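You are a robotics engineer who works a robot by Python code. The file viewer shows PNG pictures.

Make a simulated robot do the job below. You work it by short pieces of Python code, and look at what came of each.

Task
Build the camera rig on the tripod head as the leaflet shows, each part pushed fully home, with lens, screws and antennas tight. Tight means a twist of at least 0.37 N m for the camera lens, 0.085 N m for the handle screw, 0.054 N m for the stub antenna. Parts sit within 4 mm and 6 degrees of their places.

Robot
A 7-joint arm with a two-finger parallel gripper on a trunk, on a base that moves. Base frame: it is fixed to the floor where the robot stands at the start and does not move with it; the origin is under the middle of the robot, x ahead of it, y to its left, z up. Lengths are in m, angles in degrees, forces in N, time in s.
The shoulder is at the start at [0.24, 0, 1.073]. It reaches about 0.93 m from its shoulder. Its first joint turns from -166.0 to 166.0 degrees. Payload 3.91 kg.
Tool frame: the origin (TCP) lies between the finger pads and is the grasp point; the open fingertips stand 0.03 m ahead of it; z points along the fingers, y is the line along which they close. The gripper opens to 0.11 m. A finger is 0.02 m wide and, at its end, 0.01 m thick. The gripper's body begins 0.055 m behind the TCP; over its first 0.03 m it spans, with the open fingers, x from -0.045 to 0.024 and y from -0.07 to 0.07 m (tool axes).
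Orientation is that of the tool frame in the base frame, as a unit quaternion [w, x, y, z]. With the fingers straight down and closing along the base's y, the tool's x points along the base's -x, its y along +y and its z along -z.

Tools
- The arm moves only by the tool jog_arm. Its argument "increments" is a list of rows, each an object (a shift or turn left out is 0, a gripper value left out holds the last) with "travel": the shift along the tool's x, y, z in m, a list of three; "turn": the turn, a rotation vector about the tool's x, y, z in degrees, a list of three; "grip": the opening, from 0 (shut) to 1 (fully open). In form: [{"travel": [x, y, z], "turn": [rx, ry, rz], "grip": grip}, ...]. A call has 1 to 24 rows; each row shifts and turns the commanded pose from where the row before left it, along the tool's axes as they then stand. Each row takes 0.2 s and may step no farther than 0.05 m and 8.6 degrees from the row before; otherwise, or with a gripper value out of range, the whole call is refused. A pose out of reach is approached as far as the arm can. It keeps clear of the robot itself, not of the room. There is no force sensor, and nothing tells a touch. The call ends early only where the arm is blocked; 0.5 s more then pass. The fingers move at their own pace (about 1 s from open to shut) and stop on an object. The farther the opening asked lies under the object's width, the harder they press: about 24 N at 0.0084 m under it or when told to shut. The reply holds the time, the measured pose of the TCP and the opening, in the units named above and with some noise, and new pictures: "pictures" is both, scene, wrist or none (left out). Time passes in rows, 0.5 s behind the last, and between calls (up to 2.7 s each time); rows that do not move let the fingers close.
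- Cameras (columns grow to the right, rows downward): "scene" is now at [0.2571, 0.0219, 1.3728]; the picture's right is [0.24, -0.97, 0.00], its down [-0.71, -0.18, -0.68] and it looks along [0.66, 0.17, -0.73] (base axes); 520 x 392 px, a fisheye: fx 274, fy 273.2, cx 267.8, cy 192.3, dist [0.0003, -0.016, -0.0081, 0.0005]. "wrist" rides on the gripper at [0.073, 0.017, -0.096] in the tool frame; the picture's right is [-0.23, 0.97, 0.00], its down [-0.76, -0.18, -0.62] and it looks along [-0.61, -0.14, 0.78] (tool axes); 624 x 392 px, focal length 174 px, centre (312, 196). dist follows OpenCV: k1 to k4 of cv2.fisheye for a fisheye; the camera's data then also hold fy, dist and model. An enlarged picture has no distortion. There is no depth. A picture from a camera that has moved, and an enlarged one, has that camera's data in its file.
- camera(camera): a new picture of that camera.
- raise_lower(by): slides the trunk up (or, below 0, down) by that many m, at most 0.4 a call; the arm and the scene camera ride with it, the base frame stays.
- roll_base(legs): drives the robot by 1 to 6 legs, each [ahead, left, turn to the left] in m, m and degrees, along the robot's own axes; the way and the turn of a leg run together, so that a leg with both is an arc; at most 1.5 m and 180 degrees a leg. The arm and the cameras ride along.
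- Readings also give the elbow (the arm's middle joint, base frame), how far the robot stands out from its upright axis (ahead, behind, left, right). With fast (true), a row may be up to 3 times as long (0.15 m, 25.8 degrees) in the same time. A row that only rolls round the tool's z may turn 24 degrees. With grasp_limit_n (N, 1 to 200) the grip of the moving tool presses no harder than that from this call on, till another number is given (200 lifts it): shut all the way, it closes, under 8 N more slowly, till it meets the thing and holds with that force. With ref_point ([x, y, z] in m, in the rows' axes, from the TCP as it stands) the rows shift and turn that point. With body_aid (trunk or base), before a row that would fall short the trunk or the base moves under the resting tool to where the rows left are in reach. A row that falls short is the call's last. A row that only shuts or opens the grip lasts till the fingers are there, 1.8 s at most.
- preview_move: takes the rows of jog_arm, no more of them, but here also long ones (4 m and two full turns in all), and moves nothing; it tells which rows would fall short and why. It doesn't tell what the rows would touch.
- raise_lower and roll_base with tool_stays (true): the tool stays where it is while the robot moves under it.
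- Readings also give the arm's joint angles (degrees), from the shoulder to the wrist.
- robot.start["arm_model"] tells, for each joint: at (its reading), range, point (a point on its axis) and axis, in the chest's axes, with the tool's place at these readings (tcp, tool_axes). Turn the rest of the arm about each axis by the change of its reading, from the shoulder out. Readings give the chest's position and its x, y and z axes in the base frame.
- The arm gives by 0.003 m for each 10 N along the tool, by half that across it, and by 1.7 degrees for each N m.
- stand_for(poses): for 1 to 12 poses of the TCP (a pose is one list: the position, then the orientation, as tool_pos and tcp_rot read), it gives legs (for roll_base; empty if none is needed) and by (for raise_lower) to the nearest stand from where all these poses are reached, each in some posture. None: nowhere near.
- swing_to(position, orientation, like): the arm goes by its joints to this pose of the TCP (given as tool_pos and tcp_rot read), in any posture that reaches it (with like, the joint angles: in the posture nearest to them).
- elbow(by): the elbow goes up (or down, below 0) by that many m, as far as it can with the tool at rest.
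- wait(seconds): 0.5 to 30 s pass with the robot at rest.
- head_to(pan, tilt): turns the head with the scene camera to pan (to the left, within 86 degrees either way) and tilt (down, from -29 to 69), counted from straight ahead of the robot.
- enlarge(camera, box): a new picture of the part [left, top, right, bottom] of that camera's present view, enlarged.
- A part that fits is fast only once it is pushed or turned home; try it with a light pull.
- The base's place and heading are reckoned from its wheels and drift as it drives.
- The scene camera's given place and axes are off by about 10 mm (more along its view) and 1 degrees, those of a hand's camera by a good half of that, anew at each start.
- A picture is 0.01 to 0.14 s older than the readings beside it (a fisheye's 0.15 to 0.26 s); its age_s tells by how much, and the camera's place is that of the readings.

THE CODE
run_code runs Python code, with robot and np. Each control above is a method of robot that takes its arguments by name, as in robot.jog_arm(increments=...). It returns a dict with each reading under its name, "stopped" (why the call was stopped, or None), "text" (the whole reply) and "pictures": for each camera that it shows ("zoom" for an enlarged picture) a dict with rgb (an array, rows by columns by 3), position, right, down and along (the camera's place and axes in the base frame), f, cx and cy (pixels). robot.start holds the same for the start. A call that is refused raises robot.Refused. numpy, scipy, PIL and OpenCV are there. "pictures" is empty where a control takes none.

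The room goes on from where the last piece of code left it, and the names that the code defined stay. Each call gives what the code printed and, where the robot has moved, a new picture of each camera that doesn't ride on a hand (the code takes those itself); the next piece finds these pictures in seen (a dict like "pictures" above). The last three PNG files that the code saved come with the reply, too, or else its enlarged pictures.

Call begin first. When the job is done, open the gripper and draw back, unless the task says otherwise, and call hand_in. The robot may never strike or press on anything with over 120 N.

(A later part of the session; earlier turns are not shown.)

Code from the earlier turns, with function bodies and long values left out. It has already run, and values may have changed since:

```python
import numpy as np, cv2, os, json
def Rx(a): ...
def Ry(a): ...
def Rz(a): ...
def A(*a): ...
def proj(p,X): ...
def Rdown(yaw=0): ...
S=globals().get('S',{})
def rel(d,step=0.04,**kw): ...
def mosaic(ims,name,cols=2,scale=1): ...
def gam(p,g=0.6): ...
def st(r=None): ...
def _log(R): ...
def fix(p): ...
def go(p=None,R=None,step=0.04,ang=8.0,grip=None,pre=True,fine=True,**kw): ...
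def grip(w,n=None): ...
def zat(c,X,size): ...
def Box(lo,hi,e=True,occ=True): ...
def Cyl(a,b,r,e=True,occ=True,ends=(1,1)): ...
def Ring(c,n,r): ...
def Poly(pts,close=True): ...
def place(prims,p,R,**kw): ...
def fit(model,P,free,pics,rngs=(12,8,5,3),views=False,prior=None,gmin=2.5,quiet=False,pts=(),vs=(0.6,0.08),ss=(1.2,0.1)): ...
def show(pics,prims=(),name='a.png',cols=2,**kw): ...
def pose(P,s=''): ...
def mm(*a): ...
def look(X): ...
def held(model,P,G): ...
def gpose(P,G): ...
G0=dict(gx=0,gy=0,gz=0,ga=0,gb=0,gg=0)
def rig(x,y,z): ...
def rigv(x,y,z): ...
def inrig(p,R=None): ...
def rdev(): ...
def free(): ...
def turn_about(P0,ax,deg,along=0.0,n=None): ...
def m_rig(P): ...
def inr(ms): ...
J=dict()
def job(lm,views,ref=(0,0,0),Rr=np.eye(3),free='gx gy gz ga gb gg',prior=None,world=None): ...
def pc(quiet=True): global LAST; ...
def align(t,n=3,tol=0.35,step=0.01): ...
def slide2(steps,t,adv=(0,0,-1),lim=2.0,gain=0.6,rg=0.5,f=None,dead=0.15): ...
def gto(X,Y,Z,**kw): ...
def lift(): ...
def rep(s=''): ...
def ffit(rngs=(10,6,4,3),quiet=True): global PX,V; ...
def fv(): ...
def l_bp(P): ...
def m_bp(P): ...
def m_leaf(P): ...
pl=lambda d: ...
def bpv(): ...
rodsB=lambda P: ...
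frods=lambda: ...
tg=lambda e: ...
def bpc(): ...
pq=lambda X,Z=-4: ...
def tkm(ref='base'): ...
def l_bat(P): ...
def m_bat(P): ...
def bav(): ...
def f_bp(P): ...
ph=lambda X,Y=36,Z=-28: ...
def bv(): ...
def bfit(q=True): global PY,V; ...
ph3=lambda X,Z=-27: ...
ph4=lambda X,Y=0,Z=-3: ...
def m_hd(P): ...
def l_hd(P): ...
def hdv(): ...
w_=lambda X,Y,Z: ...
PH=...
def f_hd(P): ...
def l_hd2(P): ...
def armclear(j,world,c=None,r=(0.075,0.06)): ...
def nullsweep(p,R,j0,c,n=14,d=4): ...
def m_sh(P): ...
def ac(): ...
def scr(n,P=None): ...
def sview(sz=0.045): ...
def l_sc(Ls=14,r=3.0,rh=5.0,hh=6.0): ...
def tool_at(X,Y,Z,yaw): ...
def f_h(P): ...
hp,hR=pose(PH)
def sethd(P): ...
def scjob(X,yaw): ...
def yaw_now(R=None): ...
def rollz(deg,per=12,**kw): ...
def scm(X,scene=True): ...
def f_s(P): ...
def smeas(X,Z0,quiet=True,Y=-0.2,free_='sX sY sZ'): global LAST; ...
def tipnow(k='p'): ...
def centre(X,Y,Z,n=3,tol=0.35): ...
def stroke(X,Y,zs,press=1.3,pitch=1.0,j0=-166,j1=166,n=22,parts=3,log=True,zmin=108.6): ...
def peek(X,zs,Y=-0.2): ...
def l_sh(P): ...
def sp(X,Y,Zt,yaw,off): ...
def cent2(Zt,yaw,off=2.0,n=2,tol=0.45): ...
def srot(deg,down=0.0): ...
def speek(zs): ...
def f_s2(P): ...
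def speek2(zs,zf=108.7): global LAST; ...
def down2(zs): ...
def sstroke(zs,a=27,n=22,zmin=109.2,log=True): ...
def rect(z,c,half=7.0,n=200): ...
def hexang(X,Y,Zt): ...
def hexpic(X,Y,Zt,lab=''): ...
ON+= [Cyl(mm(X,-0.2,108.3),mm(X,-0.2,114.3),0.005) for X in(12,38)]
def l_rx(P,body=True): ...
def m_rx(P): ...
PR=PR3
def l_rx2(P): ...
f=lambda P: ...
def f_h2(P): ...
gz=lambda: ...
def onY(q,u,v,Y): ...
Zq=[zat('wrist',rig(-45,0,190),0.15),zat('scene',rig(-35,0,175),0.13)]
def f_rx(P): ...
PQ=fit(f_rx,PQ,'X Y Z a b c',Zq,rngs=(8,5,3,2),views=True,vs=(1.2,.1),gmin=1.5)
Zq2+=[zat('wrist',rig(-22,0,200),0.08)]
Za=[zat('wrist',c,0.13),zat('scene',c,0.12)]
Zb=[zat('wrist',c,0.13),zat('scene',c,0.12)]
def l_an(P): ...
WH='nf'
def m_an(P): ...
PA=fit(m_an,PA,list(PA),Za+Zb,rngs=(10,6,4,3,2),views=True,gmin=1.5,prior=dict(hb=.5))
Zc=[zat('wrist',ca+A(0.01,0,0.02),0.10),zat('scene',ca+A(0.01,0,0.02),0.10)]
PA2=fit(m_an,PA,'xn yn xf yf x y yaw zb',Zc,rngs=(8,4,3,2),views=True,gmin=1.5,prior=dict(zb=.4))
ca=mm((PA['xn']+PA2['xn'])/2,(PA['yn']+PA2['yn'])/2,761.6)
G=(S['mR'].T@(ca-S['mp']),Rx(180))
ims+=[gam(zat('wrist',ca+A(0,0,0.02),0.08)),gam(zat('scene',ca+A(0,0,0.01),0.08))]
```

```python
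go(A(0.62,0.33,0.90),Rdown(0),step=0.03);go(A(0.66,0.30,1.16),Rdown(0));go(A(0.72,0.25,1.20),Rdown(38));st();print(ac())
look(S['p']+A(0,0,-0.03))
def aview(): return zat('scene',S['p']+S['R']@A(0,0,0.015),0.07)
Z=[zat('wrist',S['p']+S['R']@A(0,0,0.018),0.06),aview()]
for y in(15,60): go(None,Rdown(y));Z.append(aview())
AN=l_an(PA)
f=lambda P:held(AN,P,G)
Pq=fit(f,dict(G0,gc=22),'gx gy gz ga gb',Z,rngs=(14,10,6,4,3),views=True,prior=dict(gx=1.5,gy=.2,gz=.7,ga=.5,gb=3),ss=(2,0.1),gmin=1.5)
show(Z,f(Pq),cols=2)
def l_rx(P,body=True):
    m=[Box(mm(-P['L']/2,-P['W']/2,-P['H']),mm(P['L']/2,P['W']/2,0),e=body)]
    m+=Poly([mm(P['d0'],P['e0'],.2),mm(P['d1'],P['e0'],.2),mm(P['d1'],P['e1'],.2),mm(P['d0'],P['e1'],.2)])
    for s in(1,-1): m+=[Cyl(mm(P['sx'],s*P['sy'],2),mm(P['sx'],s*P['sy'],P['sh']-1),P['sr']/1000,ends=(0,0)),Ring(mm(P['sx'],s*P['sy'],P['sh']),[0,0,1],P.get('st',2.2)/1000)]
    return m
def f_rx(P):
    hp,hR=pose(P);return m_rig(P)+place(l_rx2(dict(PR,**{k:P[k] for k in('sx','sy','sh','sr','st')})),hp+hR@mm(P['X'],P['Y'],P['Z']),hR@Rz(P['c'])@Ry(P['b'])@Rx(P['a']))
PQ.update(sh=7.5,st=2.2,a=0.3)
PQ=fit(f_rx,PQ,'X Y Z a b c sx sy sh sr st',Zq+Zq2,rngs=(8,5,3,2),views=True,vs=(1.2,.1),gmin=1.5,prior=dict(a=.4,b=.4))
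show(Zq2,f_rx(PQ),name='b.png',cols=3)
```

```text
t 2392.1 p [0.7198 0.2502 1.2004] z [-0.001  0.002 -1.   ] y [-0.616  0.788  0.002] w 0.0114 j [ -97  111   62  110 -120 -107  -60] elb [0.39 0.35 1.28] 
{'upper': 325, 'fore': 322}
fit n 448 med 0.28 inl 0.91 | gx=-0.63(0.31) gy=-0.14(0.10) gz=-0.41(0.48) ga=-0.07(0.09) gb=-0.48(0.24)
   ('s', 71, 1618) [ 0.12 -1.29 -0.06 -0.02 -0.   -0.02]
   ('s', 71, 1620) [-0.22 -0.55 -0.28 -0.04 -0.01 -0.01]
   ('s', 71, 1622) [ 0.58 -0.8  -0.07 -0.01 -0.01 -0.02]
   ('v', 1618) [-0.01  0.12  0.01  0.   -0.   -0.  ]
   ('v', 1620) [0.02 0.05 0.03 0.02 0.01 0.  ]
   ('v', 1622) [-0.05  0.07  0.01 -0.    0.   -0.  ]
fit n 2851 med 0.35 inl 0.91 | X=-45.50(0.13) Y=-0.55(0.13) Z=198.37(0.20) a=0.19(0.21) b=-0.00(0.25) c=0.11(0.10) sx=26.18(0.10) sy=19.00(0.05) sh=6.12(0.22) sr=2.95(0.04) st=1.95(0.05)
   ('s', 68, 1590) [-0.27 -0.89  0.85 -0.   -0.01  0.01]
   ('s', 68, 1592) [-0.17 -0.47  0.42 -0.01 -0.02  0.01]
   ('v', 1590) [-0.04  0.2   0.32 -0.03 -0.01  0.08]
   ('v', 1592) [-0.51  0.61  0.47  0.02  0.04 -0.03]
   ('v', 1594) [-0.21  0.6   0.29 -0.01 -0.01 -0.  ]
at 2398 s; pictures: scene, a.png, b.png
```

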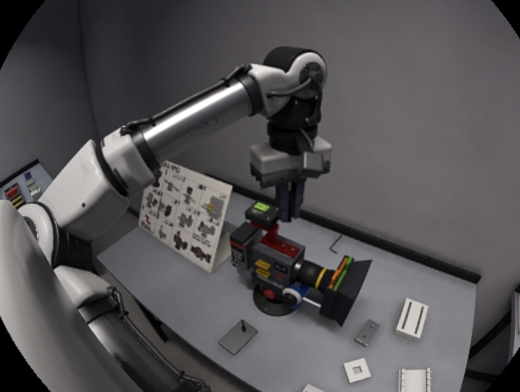

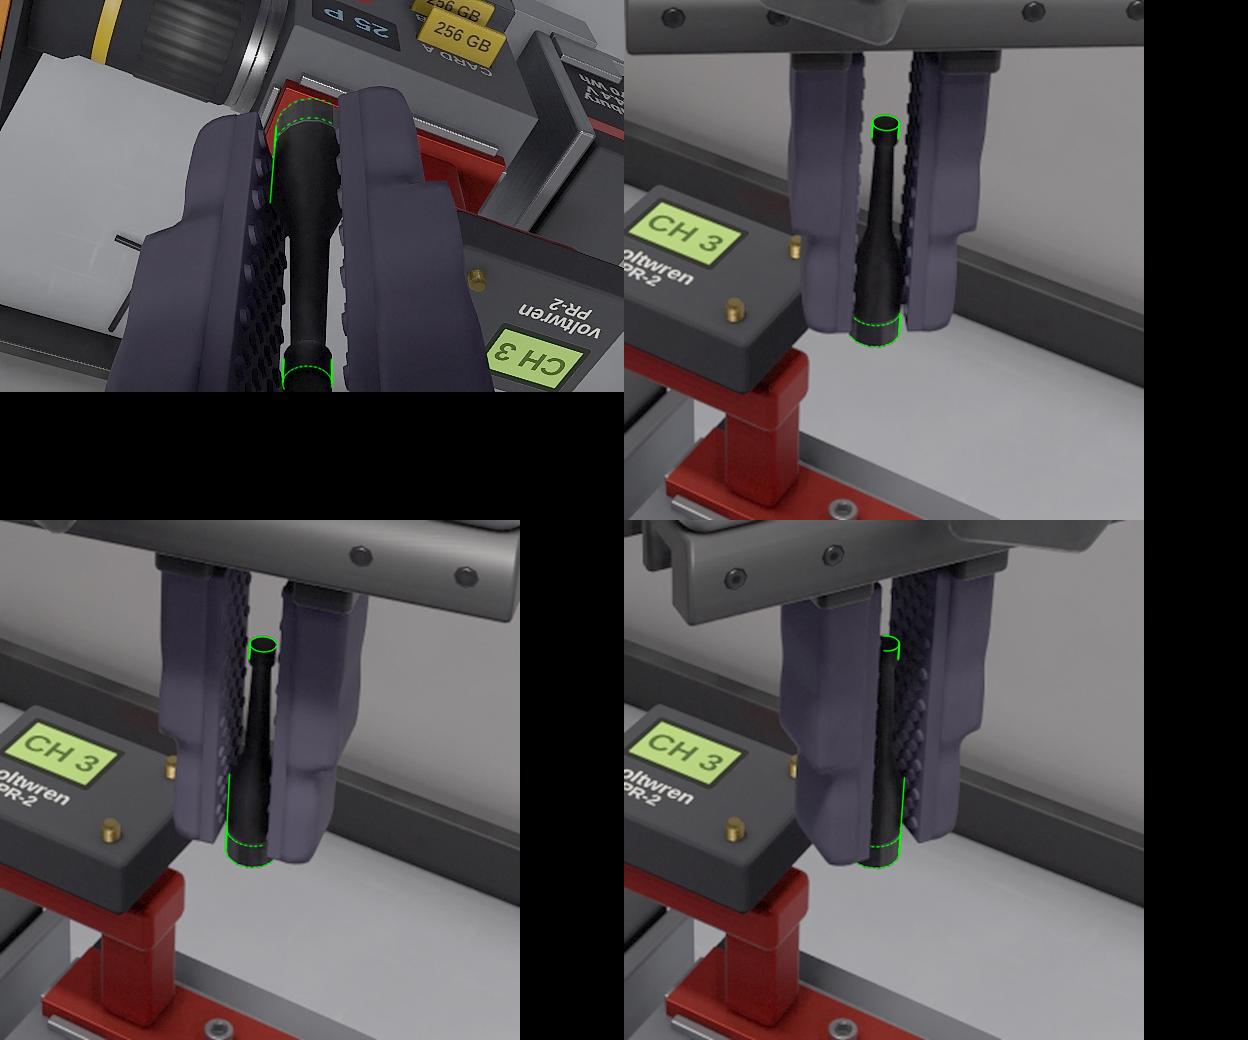

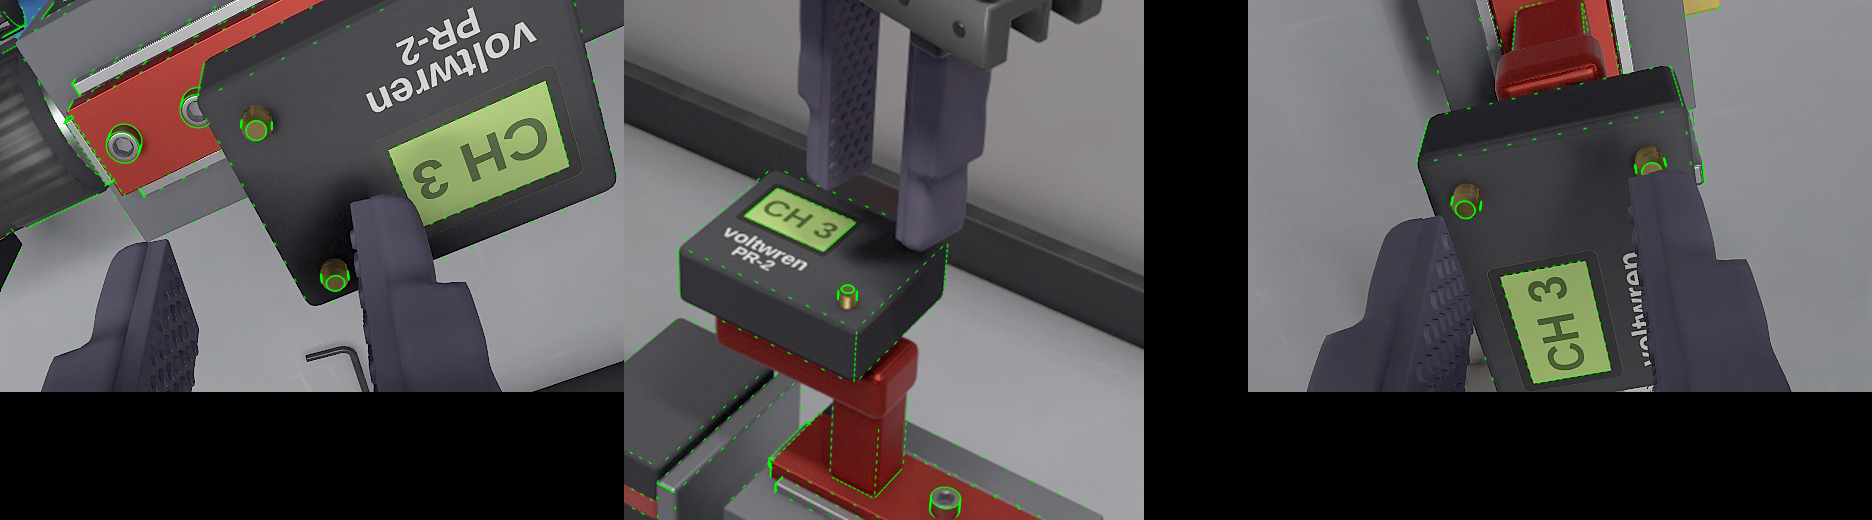

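```python
G=gpose(Pq,G);print(G[0],np.degrees(_log(Rx(180).T@G[1])))
for k in('sx','sy','sh','sr','st'): PR[k]=PQ[k]
Rq=Rz(PQ['c'])@Ry(PQ['b'])@Rx(PQ['a']);pq=A(PQ['X'],PQ['Y'],PQ['Z'])
ON_norx=list(ON);ON+=place(l_rx2(PR),pq/1000,Rq);W=dict(rig=m_rig(PH))
ST={s:pq+Rq@A(PR['sx'],s*PR['sy'],PR['sh']) for s in(1,-1)};print(ST)
def anjob(s,yaw):
    X,Y,_=ST[s]
    job(AN,lambda:[zat('wrist',rig(X-8,Y*0.6,208),0.10),zat('scene',rig(X-10,Y*0.5,208),0.08)],ref=(0,0,0),Rr=Rz(yaw-PH['yaw']+180),free='gx gy gz gb ga',prior=dict(gx=.2,gy=.1,gz=.2,gb=.3,ga=.1))
    J['Rr']=Rz(np.degrees(np.arctan2(*(hR.T@Rdown(yaw)@G[1])[[1,0],0])))
anjob(1,33)
go(A(0.78,0.30,1.18),Rdown(33));gto(ST[1][0],ST[1][1],235);gto(ST[1][0],ST[1][1],214,step=0.01);st();print(ac())
look(rig(-20,0,190))
print(pc(False))
align((ST[1][0],ST[1][1],207.2),n=4,tol=0.3,step=0.004)
show(*LAST);mosaic([gam(z) for z in LAST[0]],'b.png',2,1.5)
```

```text
[ 0.0007 -0.0001  0.037 ] [-0.0651  0.4842  0.    ]
{1: array([-19.3551,  18.4781, 204.558 ]), -1: array([-19.2813, -19.5211, 204.43  ])}
t 2403.6 p [0.8343 0.3503 1.1201] z [-0.01  -0.007 -1.   ] y [-0.542  0.84  -0.   ] w 0.0114 j [ -82  105   78   86 -105 -103  -40] elb [0.48 0.36 1.24] 
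{'upper': 275, 'fore': 178}
fit n 1074 med 0.37 inl 0.83 | gx=-0.02(0.14) gy=-0.04(0.07) gz=-0.04(0.17) gb=0.01(0.23) ga=0.02(0.08)
   ('s', 72, 1628) [-0.47 -0.69  0.36  0.01 -0.02  0.  ]
   ('v', 1628) [ 0.15  0.62  0.41  0.07 -0.01 -0.02]
(array([-19.92,  18.61, 214.55]), array([-0.2 , -0.03, -0.18]))
  at [-19.93  18.61 214.55] rot [-0.19 -0.02 -0.18]
  at [-19.76  18.69 205.97] rot [-0.29 -0.12 -0.19]
  at [-19.17  18.12 206.63] rot [0.06 0.11 0.21]
  at [-19.86  18.84 207.69] rot [0.06 0.09 0.26]
  at [-18.78  18.97 206.6 ] rot [ 0.32 -0.12 -0.16]
at 2408 s; pictures: scene, a.png, b.png
```

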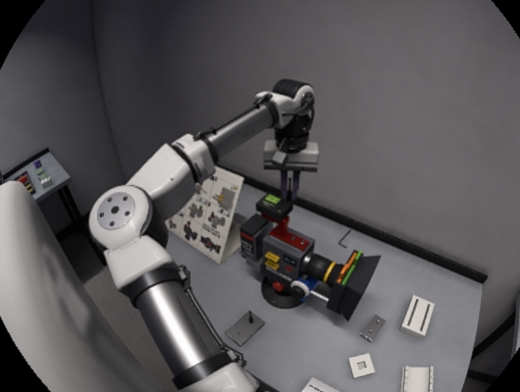

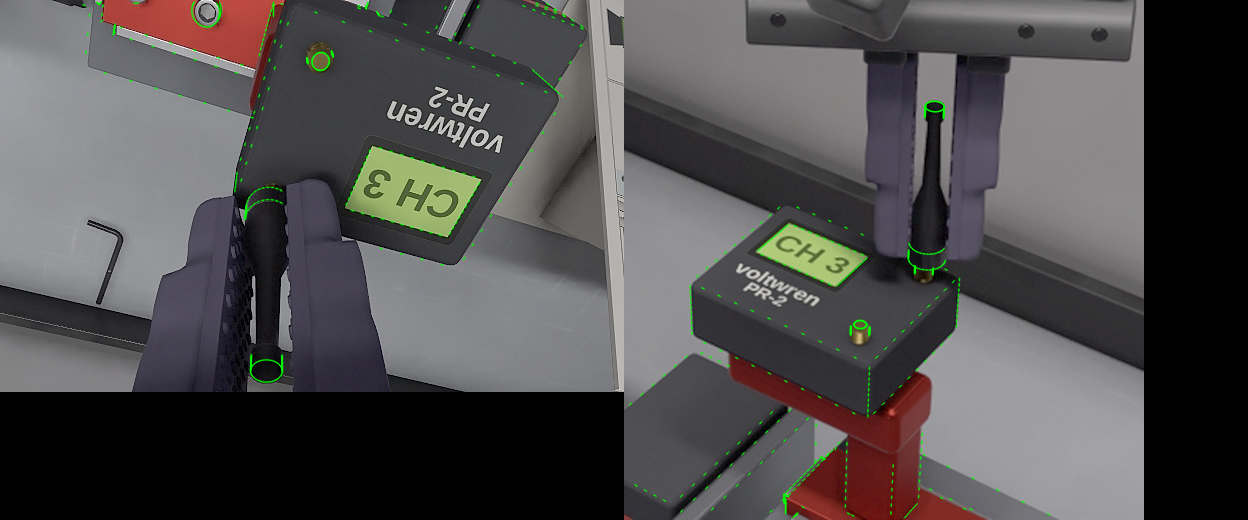

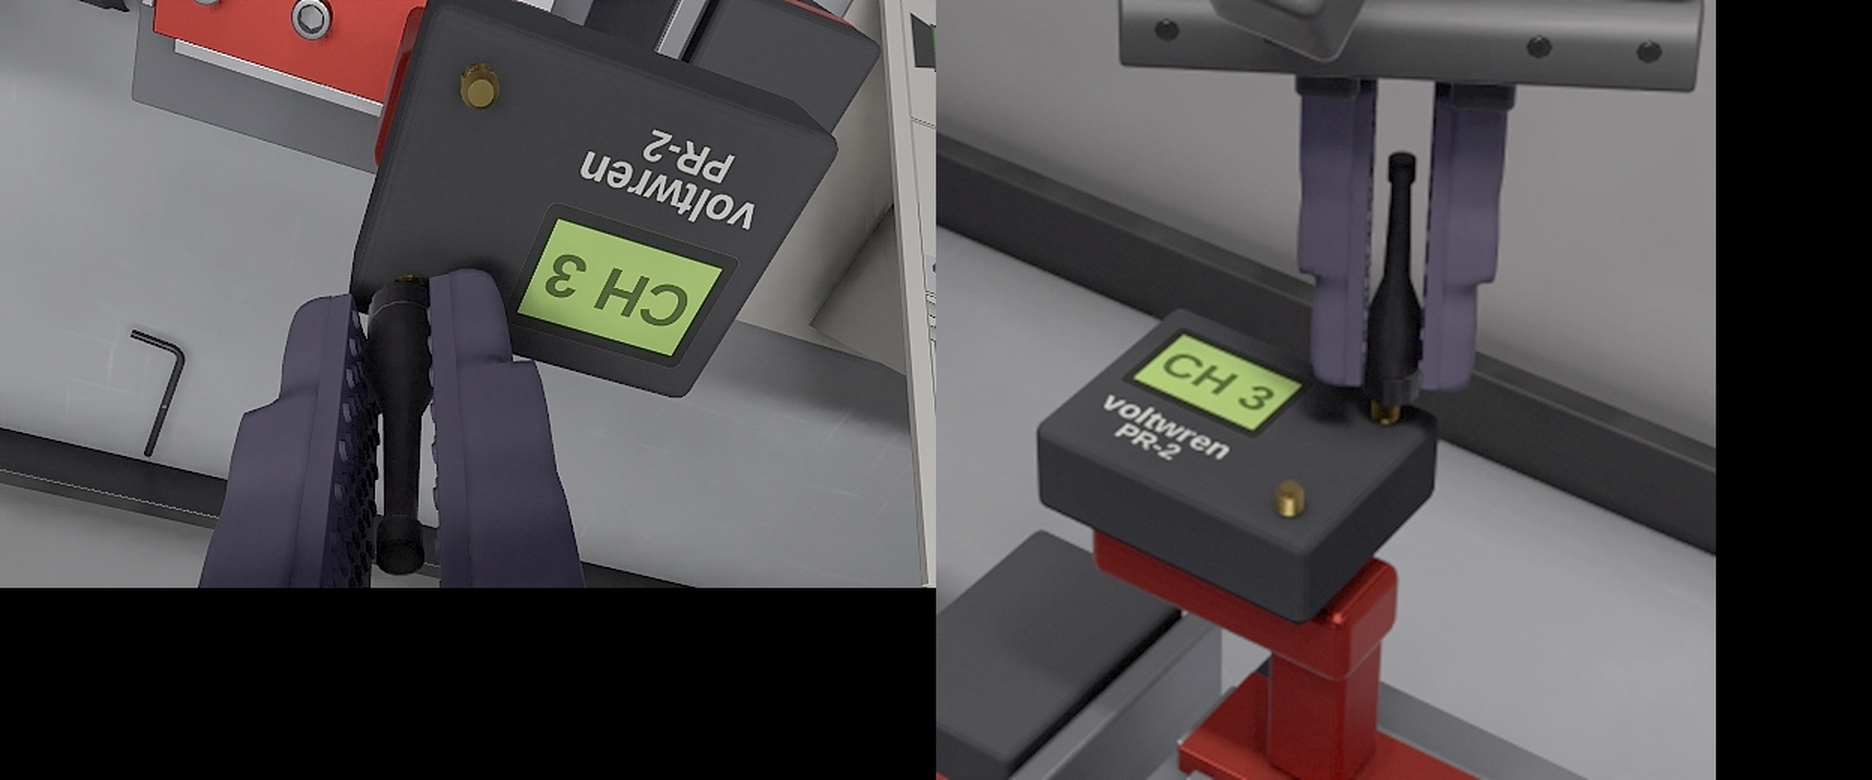

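```python
ok=slide2([1.0,0.8,0.8,0.8,0.8,0.8,0.8,0.8],(ST[1][0],ST[1][1],190),lim=1.1,f=gz,gain=0.4,rg=0.2)
show(*LAST);mosaic([gam(z) for z in LAST[0]],'b.png',2,1.5)
```

```text
at [-18.73  18.87 205.99] rot [ 0.3  -0.21 -0.16] lag 0.4 dev [-0.2  0.5  0.6] [ 0.3 -0.  -0.1] g -0.07 -0.12 0.21 w 0.0114
  at [-18.79  18.49 204.8 ] rot [-0.06 -0.1  -0.17] lag 0.0 dev [-0.   0.7 -0.1] [ 0.  -0.  -0.1] g -0.07 -0.12 0.21 w 0.0114
  at [-18.85  18.65 204.45] rot [-0.01 -0.19 -0.15] lag 0.5 dev [0.2 0.8 0.7] [ 0.  -0.  -0.1] g -0.05 -0.10 0.17 w 0.0114
  at [-18.98  18.6  203.37] rot [-0.02 -0.08 -0.15] lag 0.2 dev [ 0.8  0.7 -0.7] [-0.1  0.  -0.1] g -0.06 -0.11 0.12 w 0.0114
  at [-19.64  18.13 203.27] rot [-0.02 -0.23 -0.16] lag 0.9 dev [-0.1 -0.8  0.8] [-0.1 -0.2 -0.1] g -0.05 -0.09 0.14 w 0.0114
  at [-19.64  18.58 202.29] rot [-0.09 -0.27 -0.15] lag 0.7 dev [0.2 0.6 0.9] [-0.1 -0.2 -0.2] g -0.03 -0.10 0.15 w 0.0114
  at [-19.31  18.32 201.44] rot [ 0.11 -0.02 -0.18] lag 0.6 dev [ 0.7 -0.1  1. ] [-0.  -0.1 -0.2] g 0.02 -0.05 0.03 w 0.0114
  at [-19.34  18.34 201.39] rot [ 0.09 -0.02 -0.18] lag 1.4 dev [ 0.7 -0.1  1.8] [ 0.  -0.1 -0.3] g 0.01 -0.06 0.05 w 0.0114
  stop: lag
at 2414 s; pictures: scene, a.png, b.png
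```

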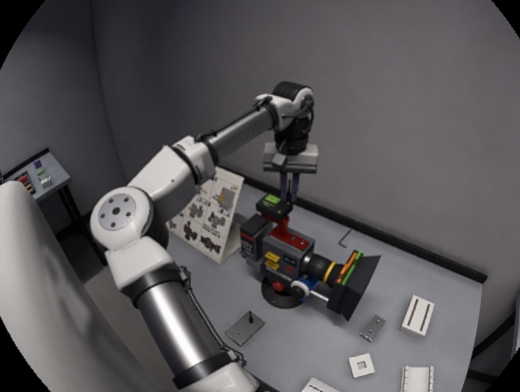

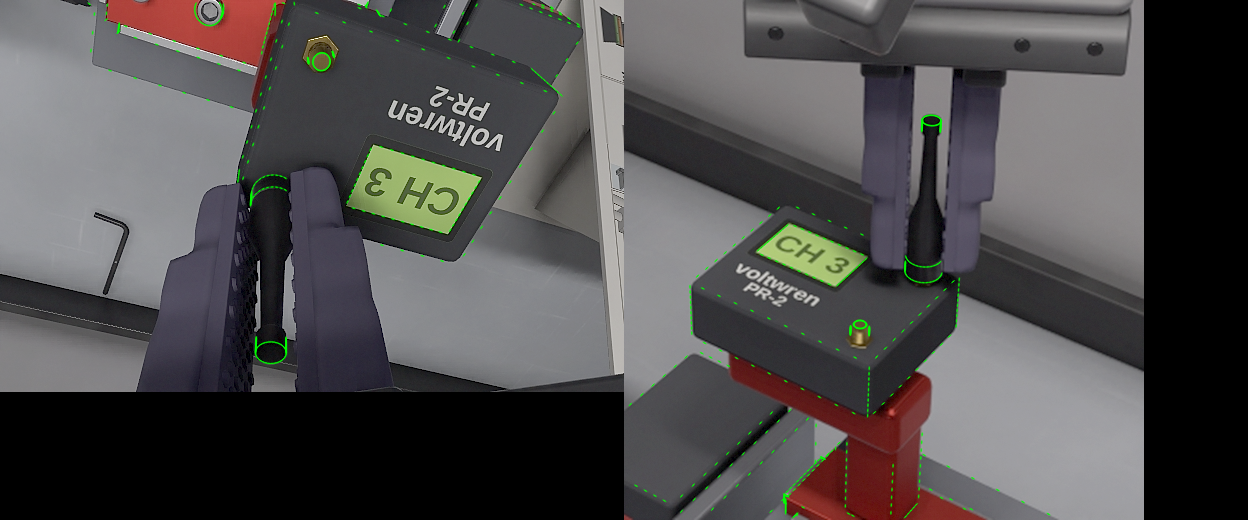

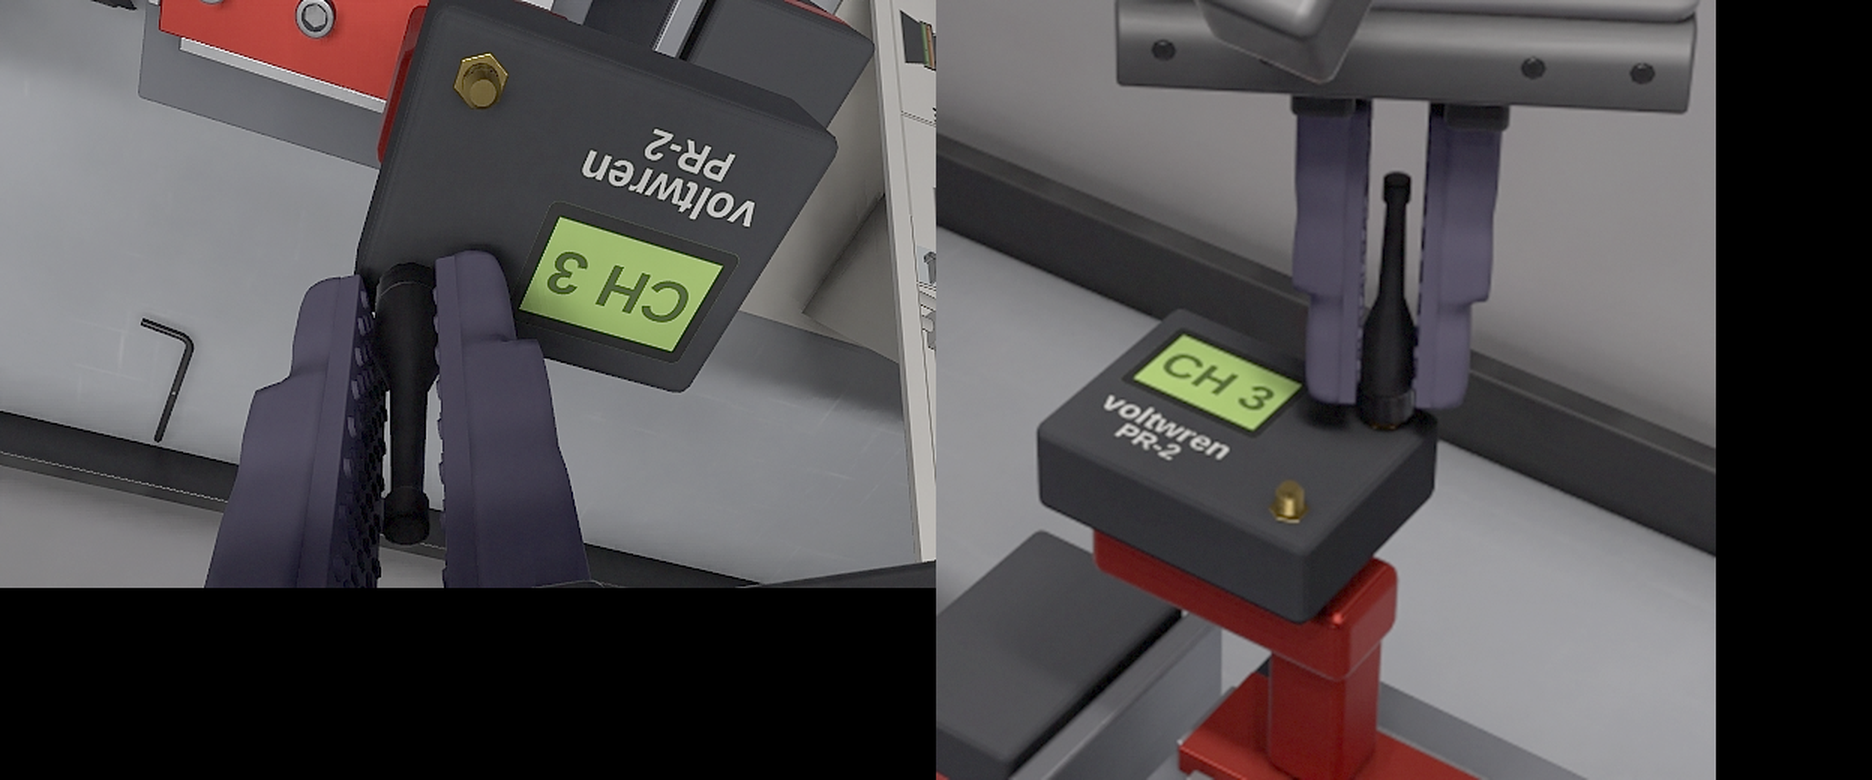

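```python
def arot(deg,down=0.0,P0=None):
    P0=S['p']+S['R']@G[0] if P0 is None else P0
    turn_about(P0,A(0,0,-1),deg,along=down,n=int(np.ceil(abs(deg)/8.2)))
def anm():
    y=yaw_now();J['Rr']=Rz(np.degrees(np.arctan2(*(hR.T@Rdown(y)@G[1])[[1,0],0])))
    e,r_=pc();return 'j7 %.0f base %s rot %s kin %s dev %s rdev %s %s'%(S['j'][6],e,r_,inrig(S['mp']+S['mR']@G[0]),rdev()[0].round(1),rdev()[1].round(2),gz())
J['prior'].update(gx=.3,gz=.4,gb=.6)
rel(rigv(0.4,0,0.9),step=0.002);print(anm())
arot(-165-S['j'][6]);print(anm())
rel(rigv(0,0,-0.3),step=0.002)
for k in range(4):
    arot(82,down=0.2);print(anm())
show(*LAST)
```

```text
j7 -40 base [-19.29  18.29 201.45] rot [ 0.13 -0.01 -0.24] kin [-18.04  17.99 202.33] dev [ 0.4 -0.1  0.9] rdev [ 0.01 -0.13 -0.25] g 0.06 -0.09 0.02 w 0.0114
j7 -162 base [-19.36  18.48 201.99] rot [ 0.12  0.01 -0.01] kin [-19.1   18.48 201.03] dev [-0.5  0.3 -0.4] rdev [0.13 0.15 0.04] g 0.41 0.02 0.12 w 0.0114
j7 -82 base [-19.13  18.44 201.49] rot [-0.1  -0.33 -0.25] kin [-19.19  18.53 201.81] dev [-0.8  0.4  0.9] rdev [-0.02 -0.13 -0.26] g 0.37 0.09 0.25 w 0.0114
j7 -1 base [-19.4   18.38 201.2 ] rot [-0.11  0.02 -0.  ] kin [-19.01  19.47 201.48] dev [-0.6  1.3  0.7] rdev [ 0.07 -0.06  0.11] g 0.44 0.16 0.18 w 0.0114
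j7 80 base [-19.4   18.59 201.29] rot [-0.14 -0.26 -0.15] kin [-18.52  18.74 201.02] dev [-0.3  0.7  0.5] rdev [-0.19 -0.37 -0.15] g 0.36 0.03 0.11 w 0.0114
j7 162 base [-19.35  18.19 200.7 ] rot [-0.4  -0.2  -0.06] kin [-18.35  18.1  199.97] dev [ 0.   0.1 -0.4] rdev [-0.19 -0.17 -0.03] g 0.09 0.02 -0.05 w 0.0114
at 2429 s; pictures: scene, a.png
```

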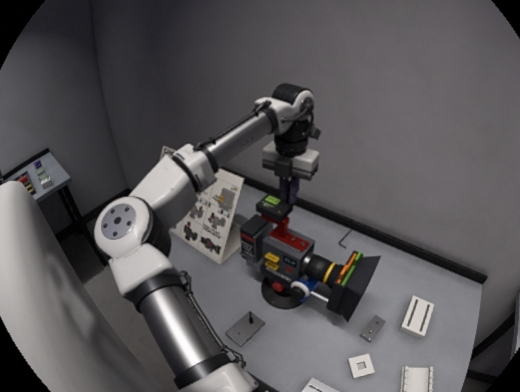

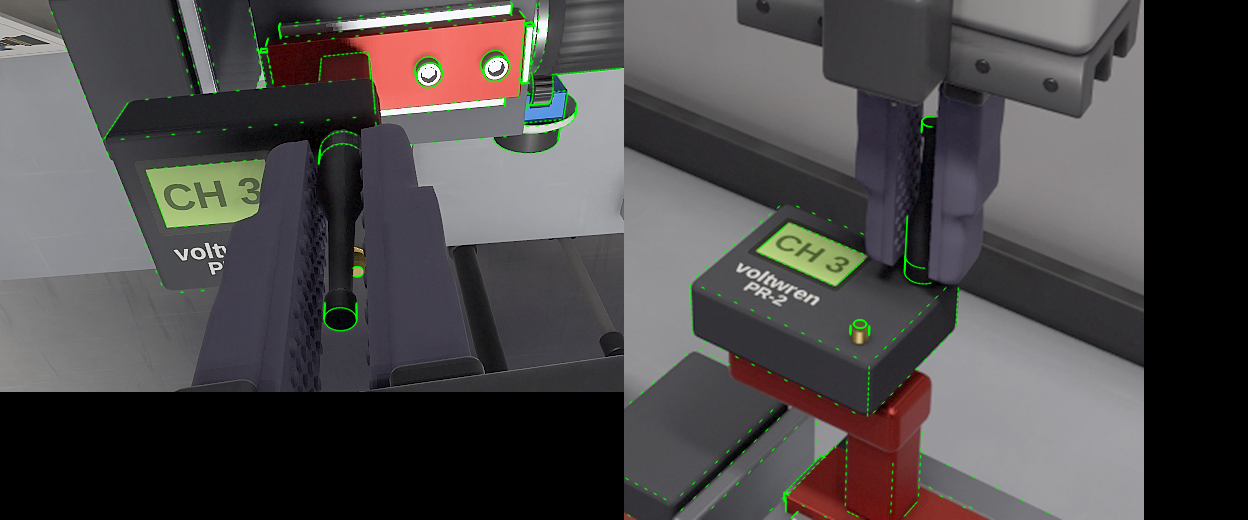

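```python
for k in range(2):
    rel(rigv(0,0,0.8),step=0.002);print(anm())
rel(rigv(0,0,-1.9),step=0.002);print(anm())
```

```text
j7 162 base [-19.32  18.22 200.75] rot [-0.39 -0.23 -0.01] kin [-18.4   18.03 199.99] dev [-0.  -0.  -1.2] rdev [-0.13 -0.23  0.01] g 0.09 -0.03 -0.07 w 0.0114
j7 162 base [-19.36  18.17 200.78] rot [-0.52 -0.26  0.02] kin [-18.42  18.09 200.04] dev [-0.1  0.1 -1.9] rdev [-0.23 -0.23  0.05] g 0.09 -0.03 -0.11 w 0.0114
j7 162 base [-19.34  18.24 200.69] rot [-0.34 -0.2   0.02] kin [-18.39  18.11 199.96] dev [-0.   0.1 -0.1] rdev [-0.18 -0.18  0.06] g 0.13 0.01 -0.00 w 0.0114
at 2431 s; pictures: scene, 6802_zoom.png, 6804_zoom.png, 6806_zoom.png
```

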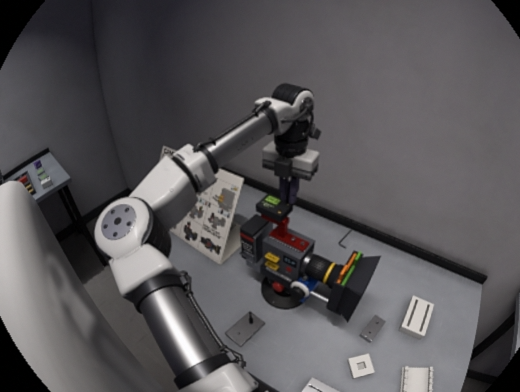

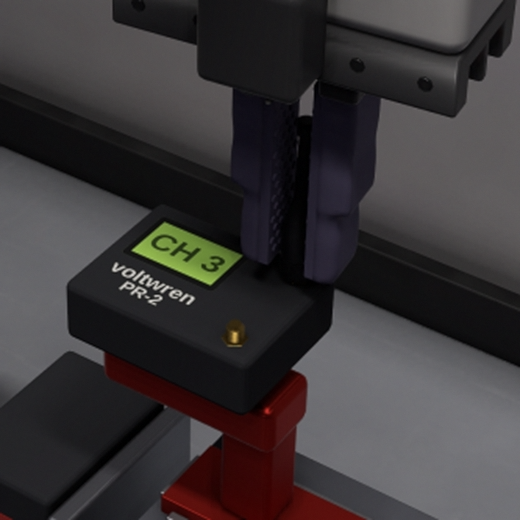

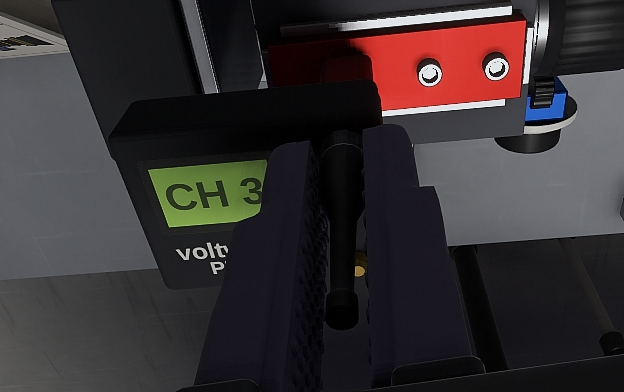

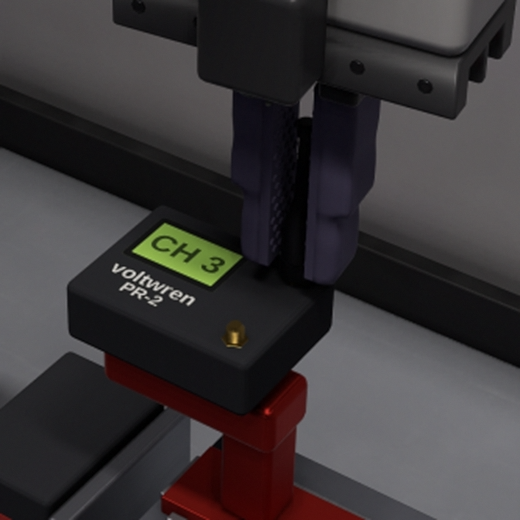

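```python
def f_a(P): return m_rig(P)+inr(place(AN,mm(P['aX'],P['aY'],P['aZ']),Rx(P['aa'])@Ry(P['ab'])))
def apeek(s,zb):
    global LAST
    X,Y,_=ST[s];rollz((yaw_now()-33)%360-360 if S['j'][6]>-40 else yaw_now()%360-33,per=16)
    Z=[zat('wrist',rig(X-8,Y*0.6,208),0.10),zat('scene',rig(X-10,Y*0.5,215),0.08)]
    P=fit(f_a,dict(PH,aX=X,aY=Y,aZ=zb,aa=0,ab=0),'aX aY aZ aa ab',Z,rngs=(8,5,3,2),views=True,prior=dict(aX=.15,aY=.15,aZ=2,aa=.3,ab=.3),vs=(1.5,.15),ss=(2,.1),gmin=1.5,quiet=True)
    LAST=(Z,f_a(P));print('antenna %.2f %.2f %.2f lean %.2f %.2f'%tuple(P[k] for k in('aX','aY','aZ','aa','ab')),'yaw %.0f'%yaw_now(),'elbow',S['r']['elbow'][2]);return P['aZ']
def astroke(s,zb,n=14,j0=-165,j1=165,parts=3,pitch=0.8,w=0.022):
    X,Y,_=ST[s];free();rollz(j0-S['j'][6],per=16)
    t=centre(X+0.3,Y,zb+7,n=3,tol=0.3);S['contact']=True;ww=grip(0.0,n)
    print(' grasp at',t,'w',ww,'dev',rdev()[0].round(1));tot=j1-S['j'][6]
    for k in range(parts):
        rollz(tot/parts);d=rdev()[0]
        print('   j7 %.0f'%S['j'][6],'tip',tipnow('mp'),'dev',d.round(1),rdev()[1].round(2),S['w'])
        if k<parts-1: rel(rigv(*(np.clip(d[:2],-1,1)*0.4),-pitch*tot/parts/360),step=0.002)
    grip(w);free()
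grip(0.022);free()
zb=apeek(1,200.7);ims=[gam(LAST[0][1])]
for i in range(2):
    astroke(1,zb);zb=apeek(1,zb-0.7);ims.append(gam(LAST[0][1]))
mosaic(ims,'b.png',3,1.2);show(*LAST)
```

```text
antenna -19.38 18.47 200.51 lean 0.06 -0.01 yaw 33 elbow 1.2734
 grasp at [-19.06  18.48 207.51] w 0.0113 dev [0.5 0.2 0.6]
   j7 -57 tip [-19.12  17.77 206.95] dev [-0.  -0.5 -0.6] [-0.32  0.06 -0.29] 0.0113
   j7 52 tip [-18.64  17.59 207.68] dev [ 0.6 -0.5  0.4] [-0.3   0.24 -0.04] 0.0113
   j7 162 tip [-19.05  18.8  207.11] dev [-0.2  0.8  0.1] [-0.08  0.07 -0.32] 0.0113
antenna -19.33 18.51 199.70 lean 0.06 -0.04 yaw 33 elbow 1.2703
 grasp at [-19.06  18.48 206.7 ] w 0.0113 dev [ 0.2 -0.3  0.3]
   j7 -57 tip [-19.58  19.1  206.92] dev [-0.7  0.7  0.2] [-0.09 -0.27 -0.22] 0.0113
   j7 53 tip [-19.05  18.02 206.92] dev [ 0.2 -0.5  0.5] [-0.45 -0.22 -0.42] 0.0113
   j7 162 tip [-19.67  18.7  206.51] dev [-0.4  0.2  0.3] [-0.14 -0.08 -0.36] 0.0112
antenna -19.35 18.48 199.07 lean 0.05 -0.02 yaw 33 elbow 1.2672
at 2473 s; pictures: scene, b.png, a.png
```

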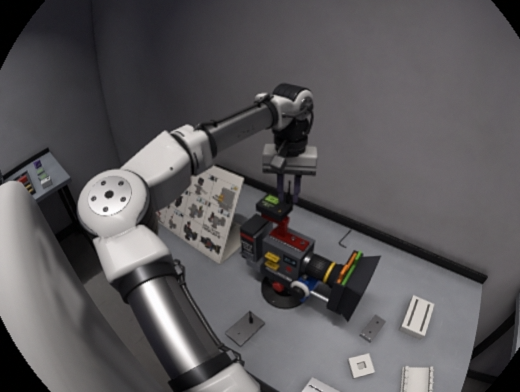

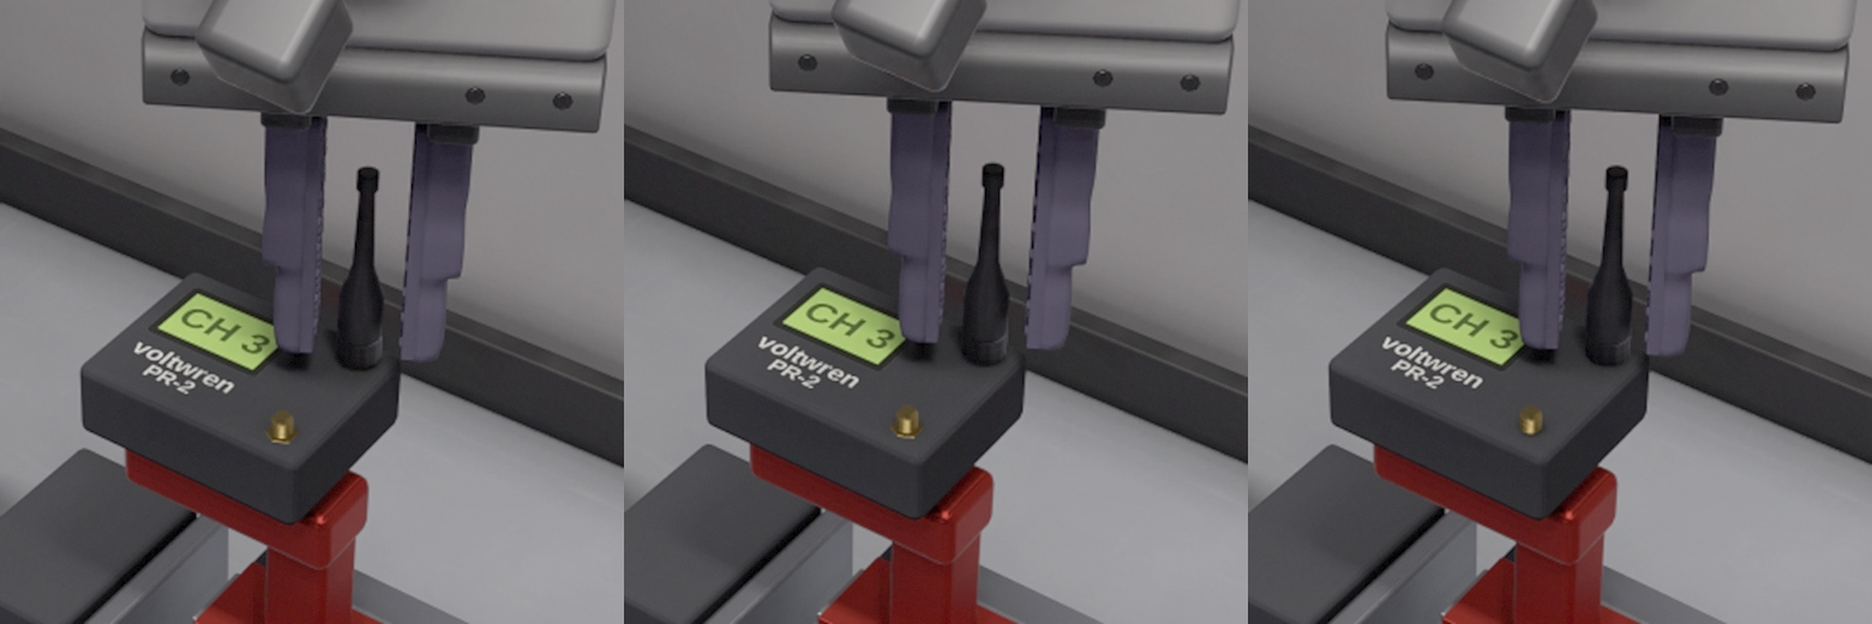

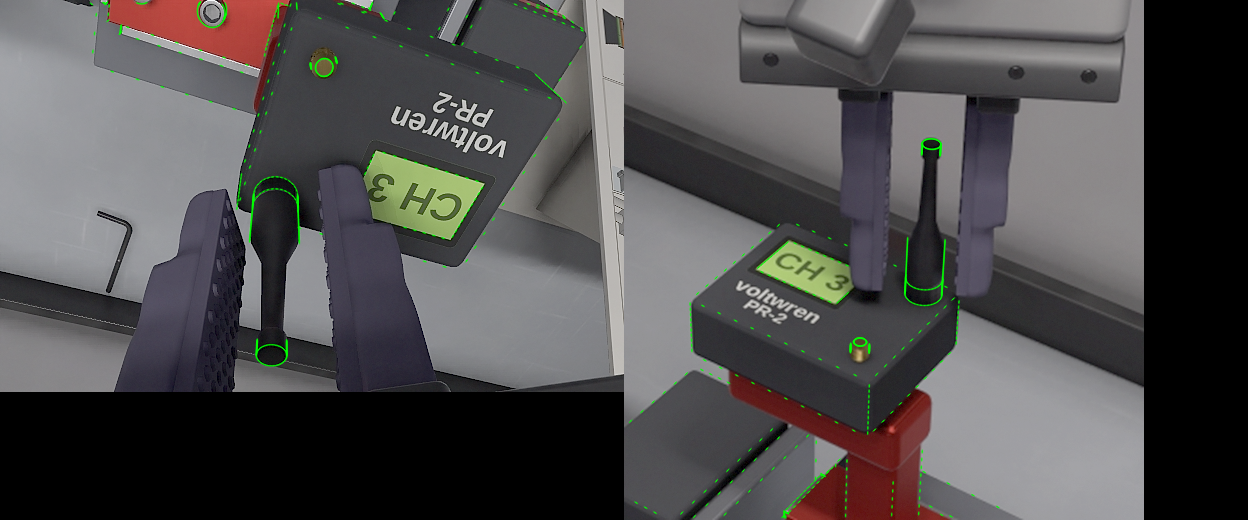

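```python
ims=[]
for i in range(2):
    astroke(1,zb,parts=4,pitch=0.8 if i==0 else 0.3);zb=apeek(1,zb-0.4);ims.append(gam(LAST[0][1]))
mosaic(ims,'b.png',3,1.2);show(*LAST)
```

```text
grasp at [-19.16  18.62 206.23] w 0.0114 dev [-0.8 -0.8 -0.2]
   j7 -84 tip [-19.4   18.25 206.25] dev [-0.1 -0.3  0. ] [-0.1   0.29  0.13] 0.0114
   j7 -3 tip [-18.75  17.93 207.13] dev [ 0.6 -0.5  1.1] [-0.05  0.2   0.27] 0.0113
   j7 80 tip [-19.75  18.99 205.76] dev [-0.7  0.6 -0.1] [ 0.23  0.21 -0.03] 0.0115
   j7 162 tip [-18.22  18.23 206.91] dev [ 1.2 -0.3  1.2] [-0.05  0.42  0.12] 0.0112
antenna -19.36 18.49 198.75 lean 0.09 -0.03 yaw 33 elbow 1.2775
 grasp at [-18.99  18.77 205.56] w 0.0116 dev [ 0.6  0.2 -0.3]
   j7 -84 tip [-20.4   18.84 205.11] dev [-1.6  0.  -0.5] [ 0.06 -0.32 -0.31] 0.0119
   j7 -2 tip [-19.09  19.79 205.22] dev [ 0.1  1.  -0.3] [ 0.05 -0.44 -0.07] 0.0116
   j7 80 tip [-19.74  18.77 205.84] dev [-0.5 -0.5  0.4] [ 0.19 -0.21 -0.05] 0.0115
   j7 162 tip [-19.93  18.2  205.75] dev [-0.5 -0.9  0.4] [ 0.25 -0.33 -0.28] 0.0115
antenna -19.31 18.49 198.89 lean 0.04 -0.06 yaw 33 elbow 1.2723
at 2512 s; pictures: scene, b.png, a.png
```

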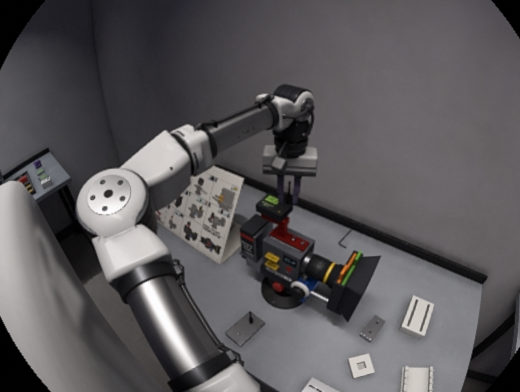

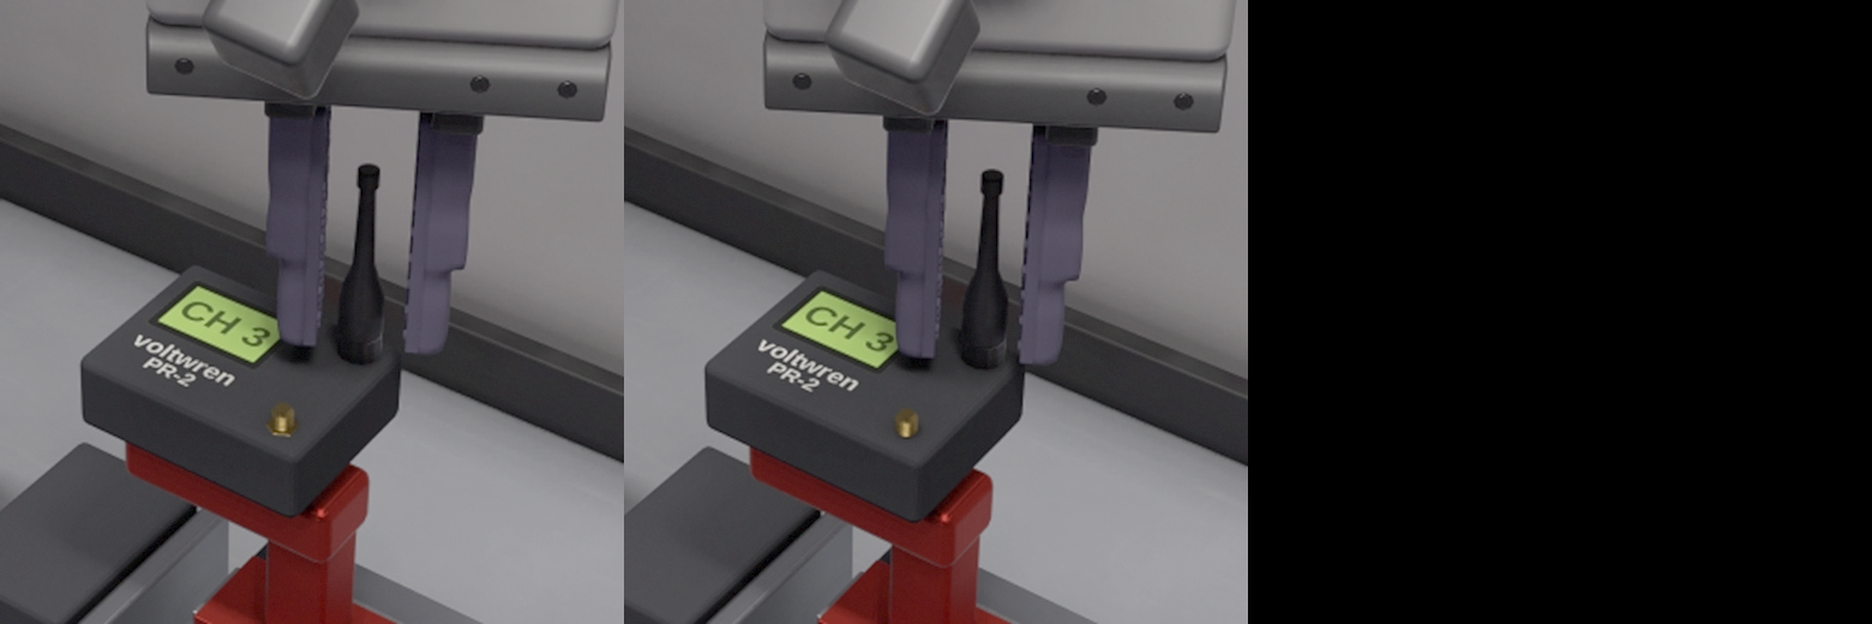

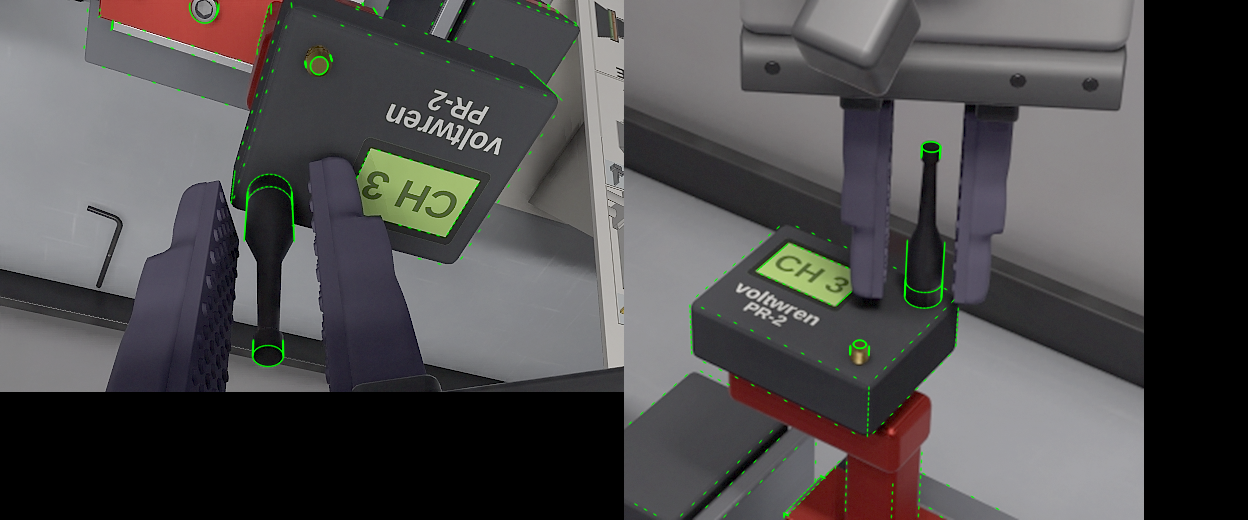

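```python
def nutpic(s):
    X,Y,_=ST[s];c=rig(X,Y,205);z=zat('wrist',c,0.03);z['tool']=(S['mp'].copy(),S['mR'].copy());fix(z)
    im=rect(z,c,11,360);out=((im/110).clip(0,1)**0.6*255).astype(np.uint8)
    z=zat('scene',c,0.03);u=proj(z,c).astype(int);cr=np.asarray(z['rgb'])[u[1]-36:u[1]+36,u[0]-36:u[0]+36]
    return np.vstack([out,cv2.resize(((cr/110.).clip(0,1)**0.6*255).astype(np.uint8),(360,360),interpolation=cv2.INTER_CUBIC)])
def atight(s,zb,n=20,deg=75):
    X,Y,_=ST[s];free();centre(X+0.3,Y,zb+8,n=3,tol=0.3);a=nutpic(s)
    rollz(-deg/2);centre(X+0.3,Y,zb+7,n=2,tol=0.3);S['contact']=True;w=grip(0.0,n);rollz(deg);print(w,S['w'],rdev());grip(0.022);free();rollz(-deg/2);centre(X+0.3,Y,zb+8,n=3,tol=0.3)
    return [a,nutpic(s)]
ims=atight(1,198.8);ims+=atight(1,198.8)[1:]
mosaic(ims,'b.png',3,1.2);zb=apeek(1,198.8)
```

```text
0.0112 0.0111 (array([0.9688, 1.458 , 0.4485]), array([-0.1491,  0.3244, -0.0618]))
0.011 0.011 (array([-0.5859,  2.0098,  0.6273]), array([-0.0173,  0.2321,  0.3363]))
t 2536.3 p [0.8337 0.3491 1.1061] z [ 0.002 -0.004 -1.   ] y [-0.199 -0.98   0.003] w 0.0221 j [ -84  114   89   88 -114  -91 -173] elb [0.47 0.34 1.29] 
Traceback (most recent call last):
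  File "code322", line 11, in <module>
    mosaic(ims,'b.png',3,1.2);zb=apeek(1,198.8)
                                 ~~~~~^^^^^^^^^
  File "code320", line 4, in apeek
    X,Y,_=ST[s];rollz((yaw_now()-33)%360-360 if S['j'][6]>-40 else yaw_now()%360-33,per=16)
                ~~~~~^^^^^^^^^^^^^^^^^^^^^^^^^^^^^^^^^^^^^^^^^^^^^^^^^^^^^^^^^^^^^^^^^^^^^^
  File "code267", line 4, in rollz
    n=max(1,int(np.ceil(abs(deg)/per)));jog([{'turn':[0,0,deg/n]}]*n,**kw)
                                        ~~~^^^^^^^^^^^^^^^^^^^^^^^^^^^^^^^
Short: None out of reach, approached as far as the arm can: row 9 (row 9: the arm would meet the robot's body; short by 0.0 m and 6.0 degrees)
at 2536 s; pictures: scene, b.png
```

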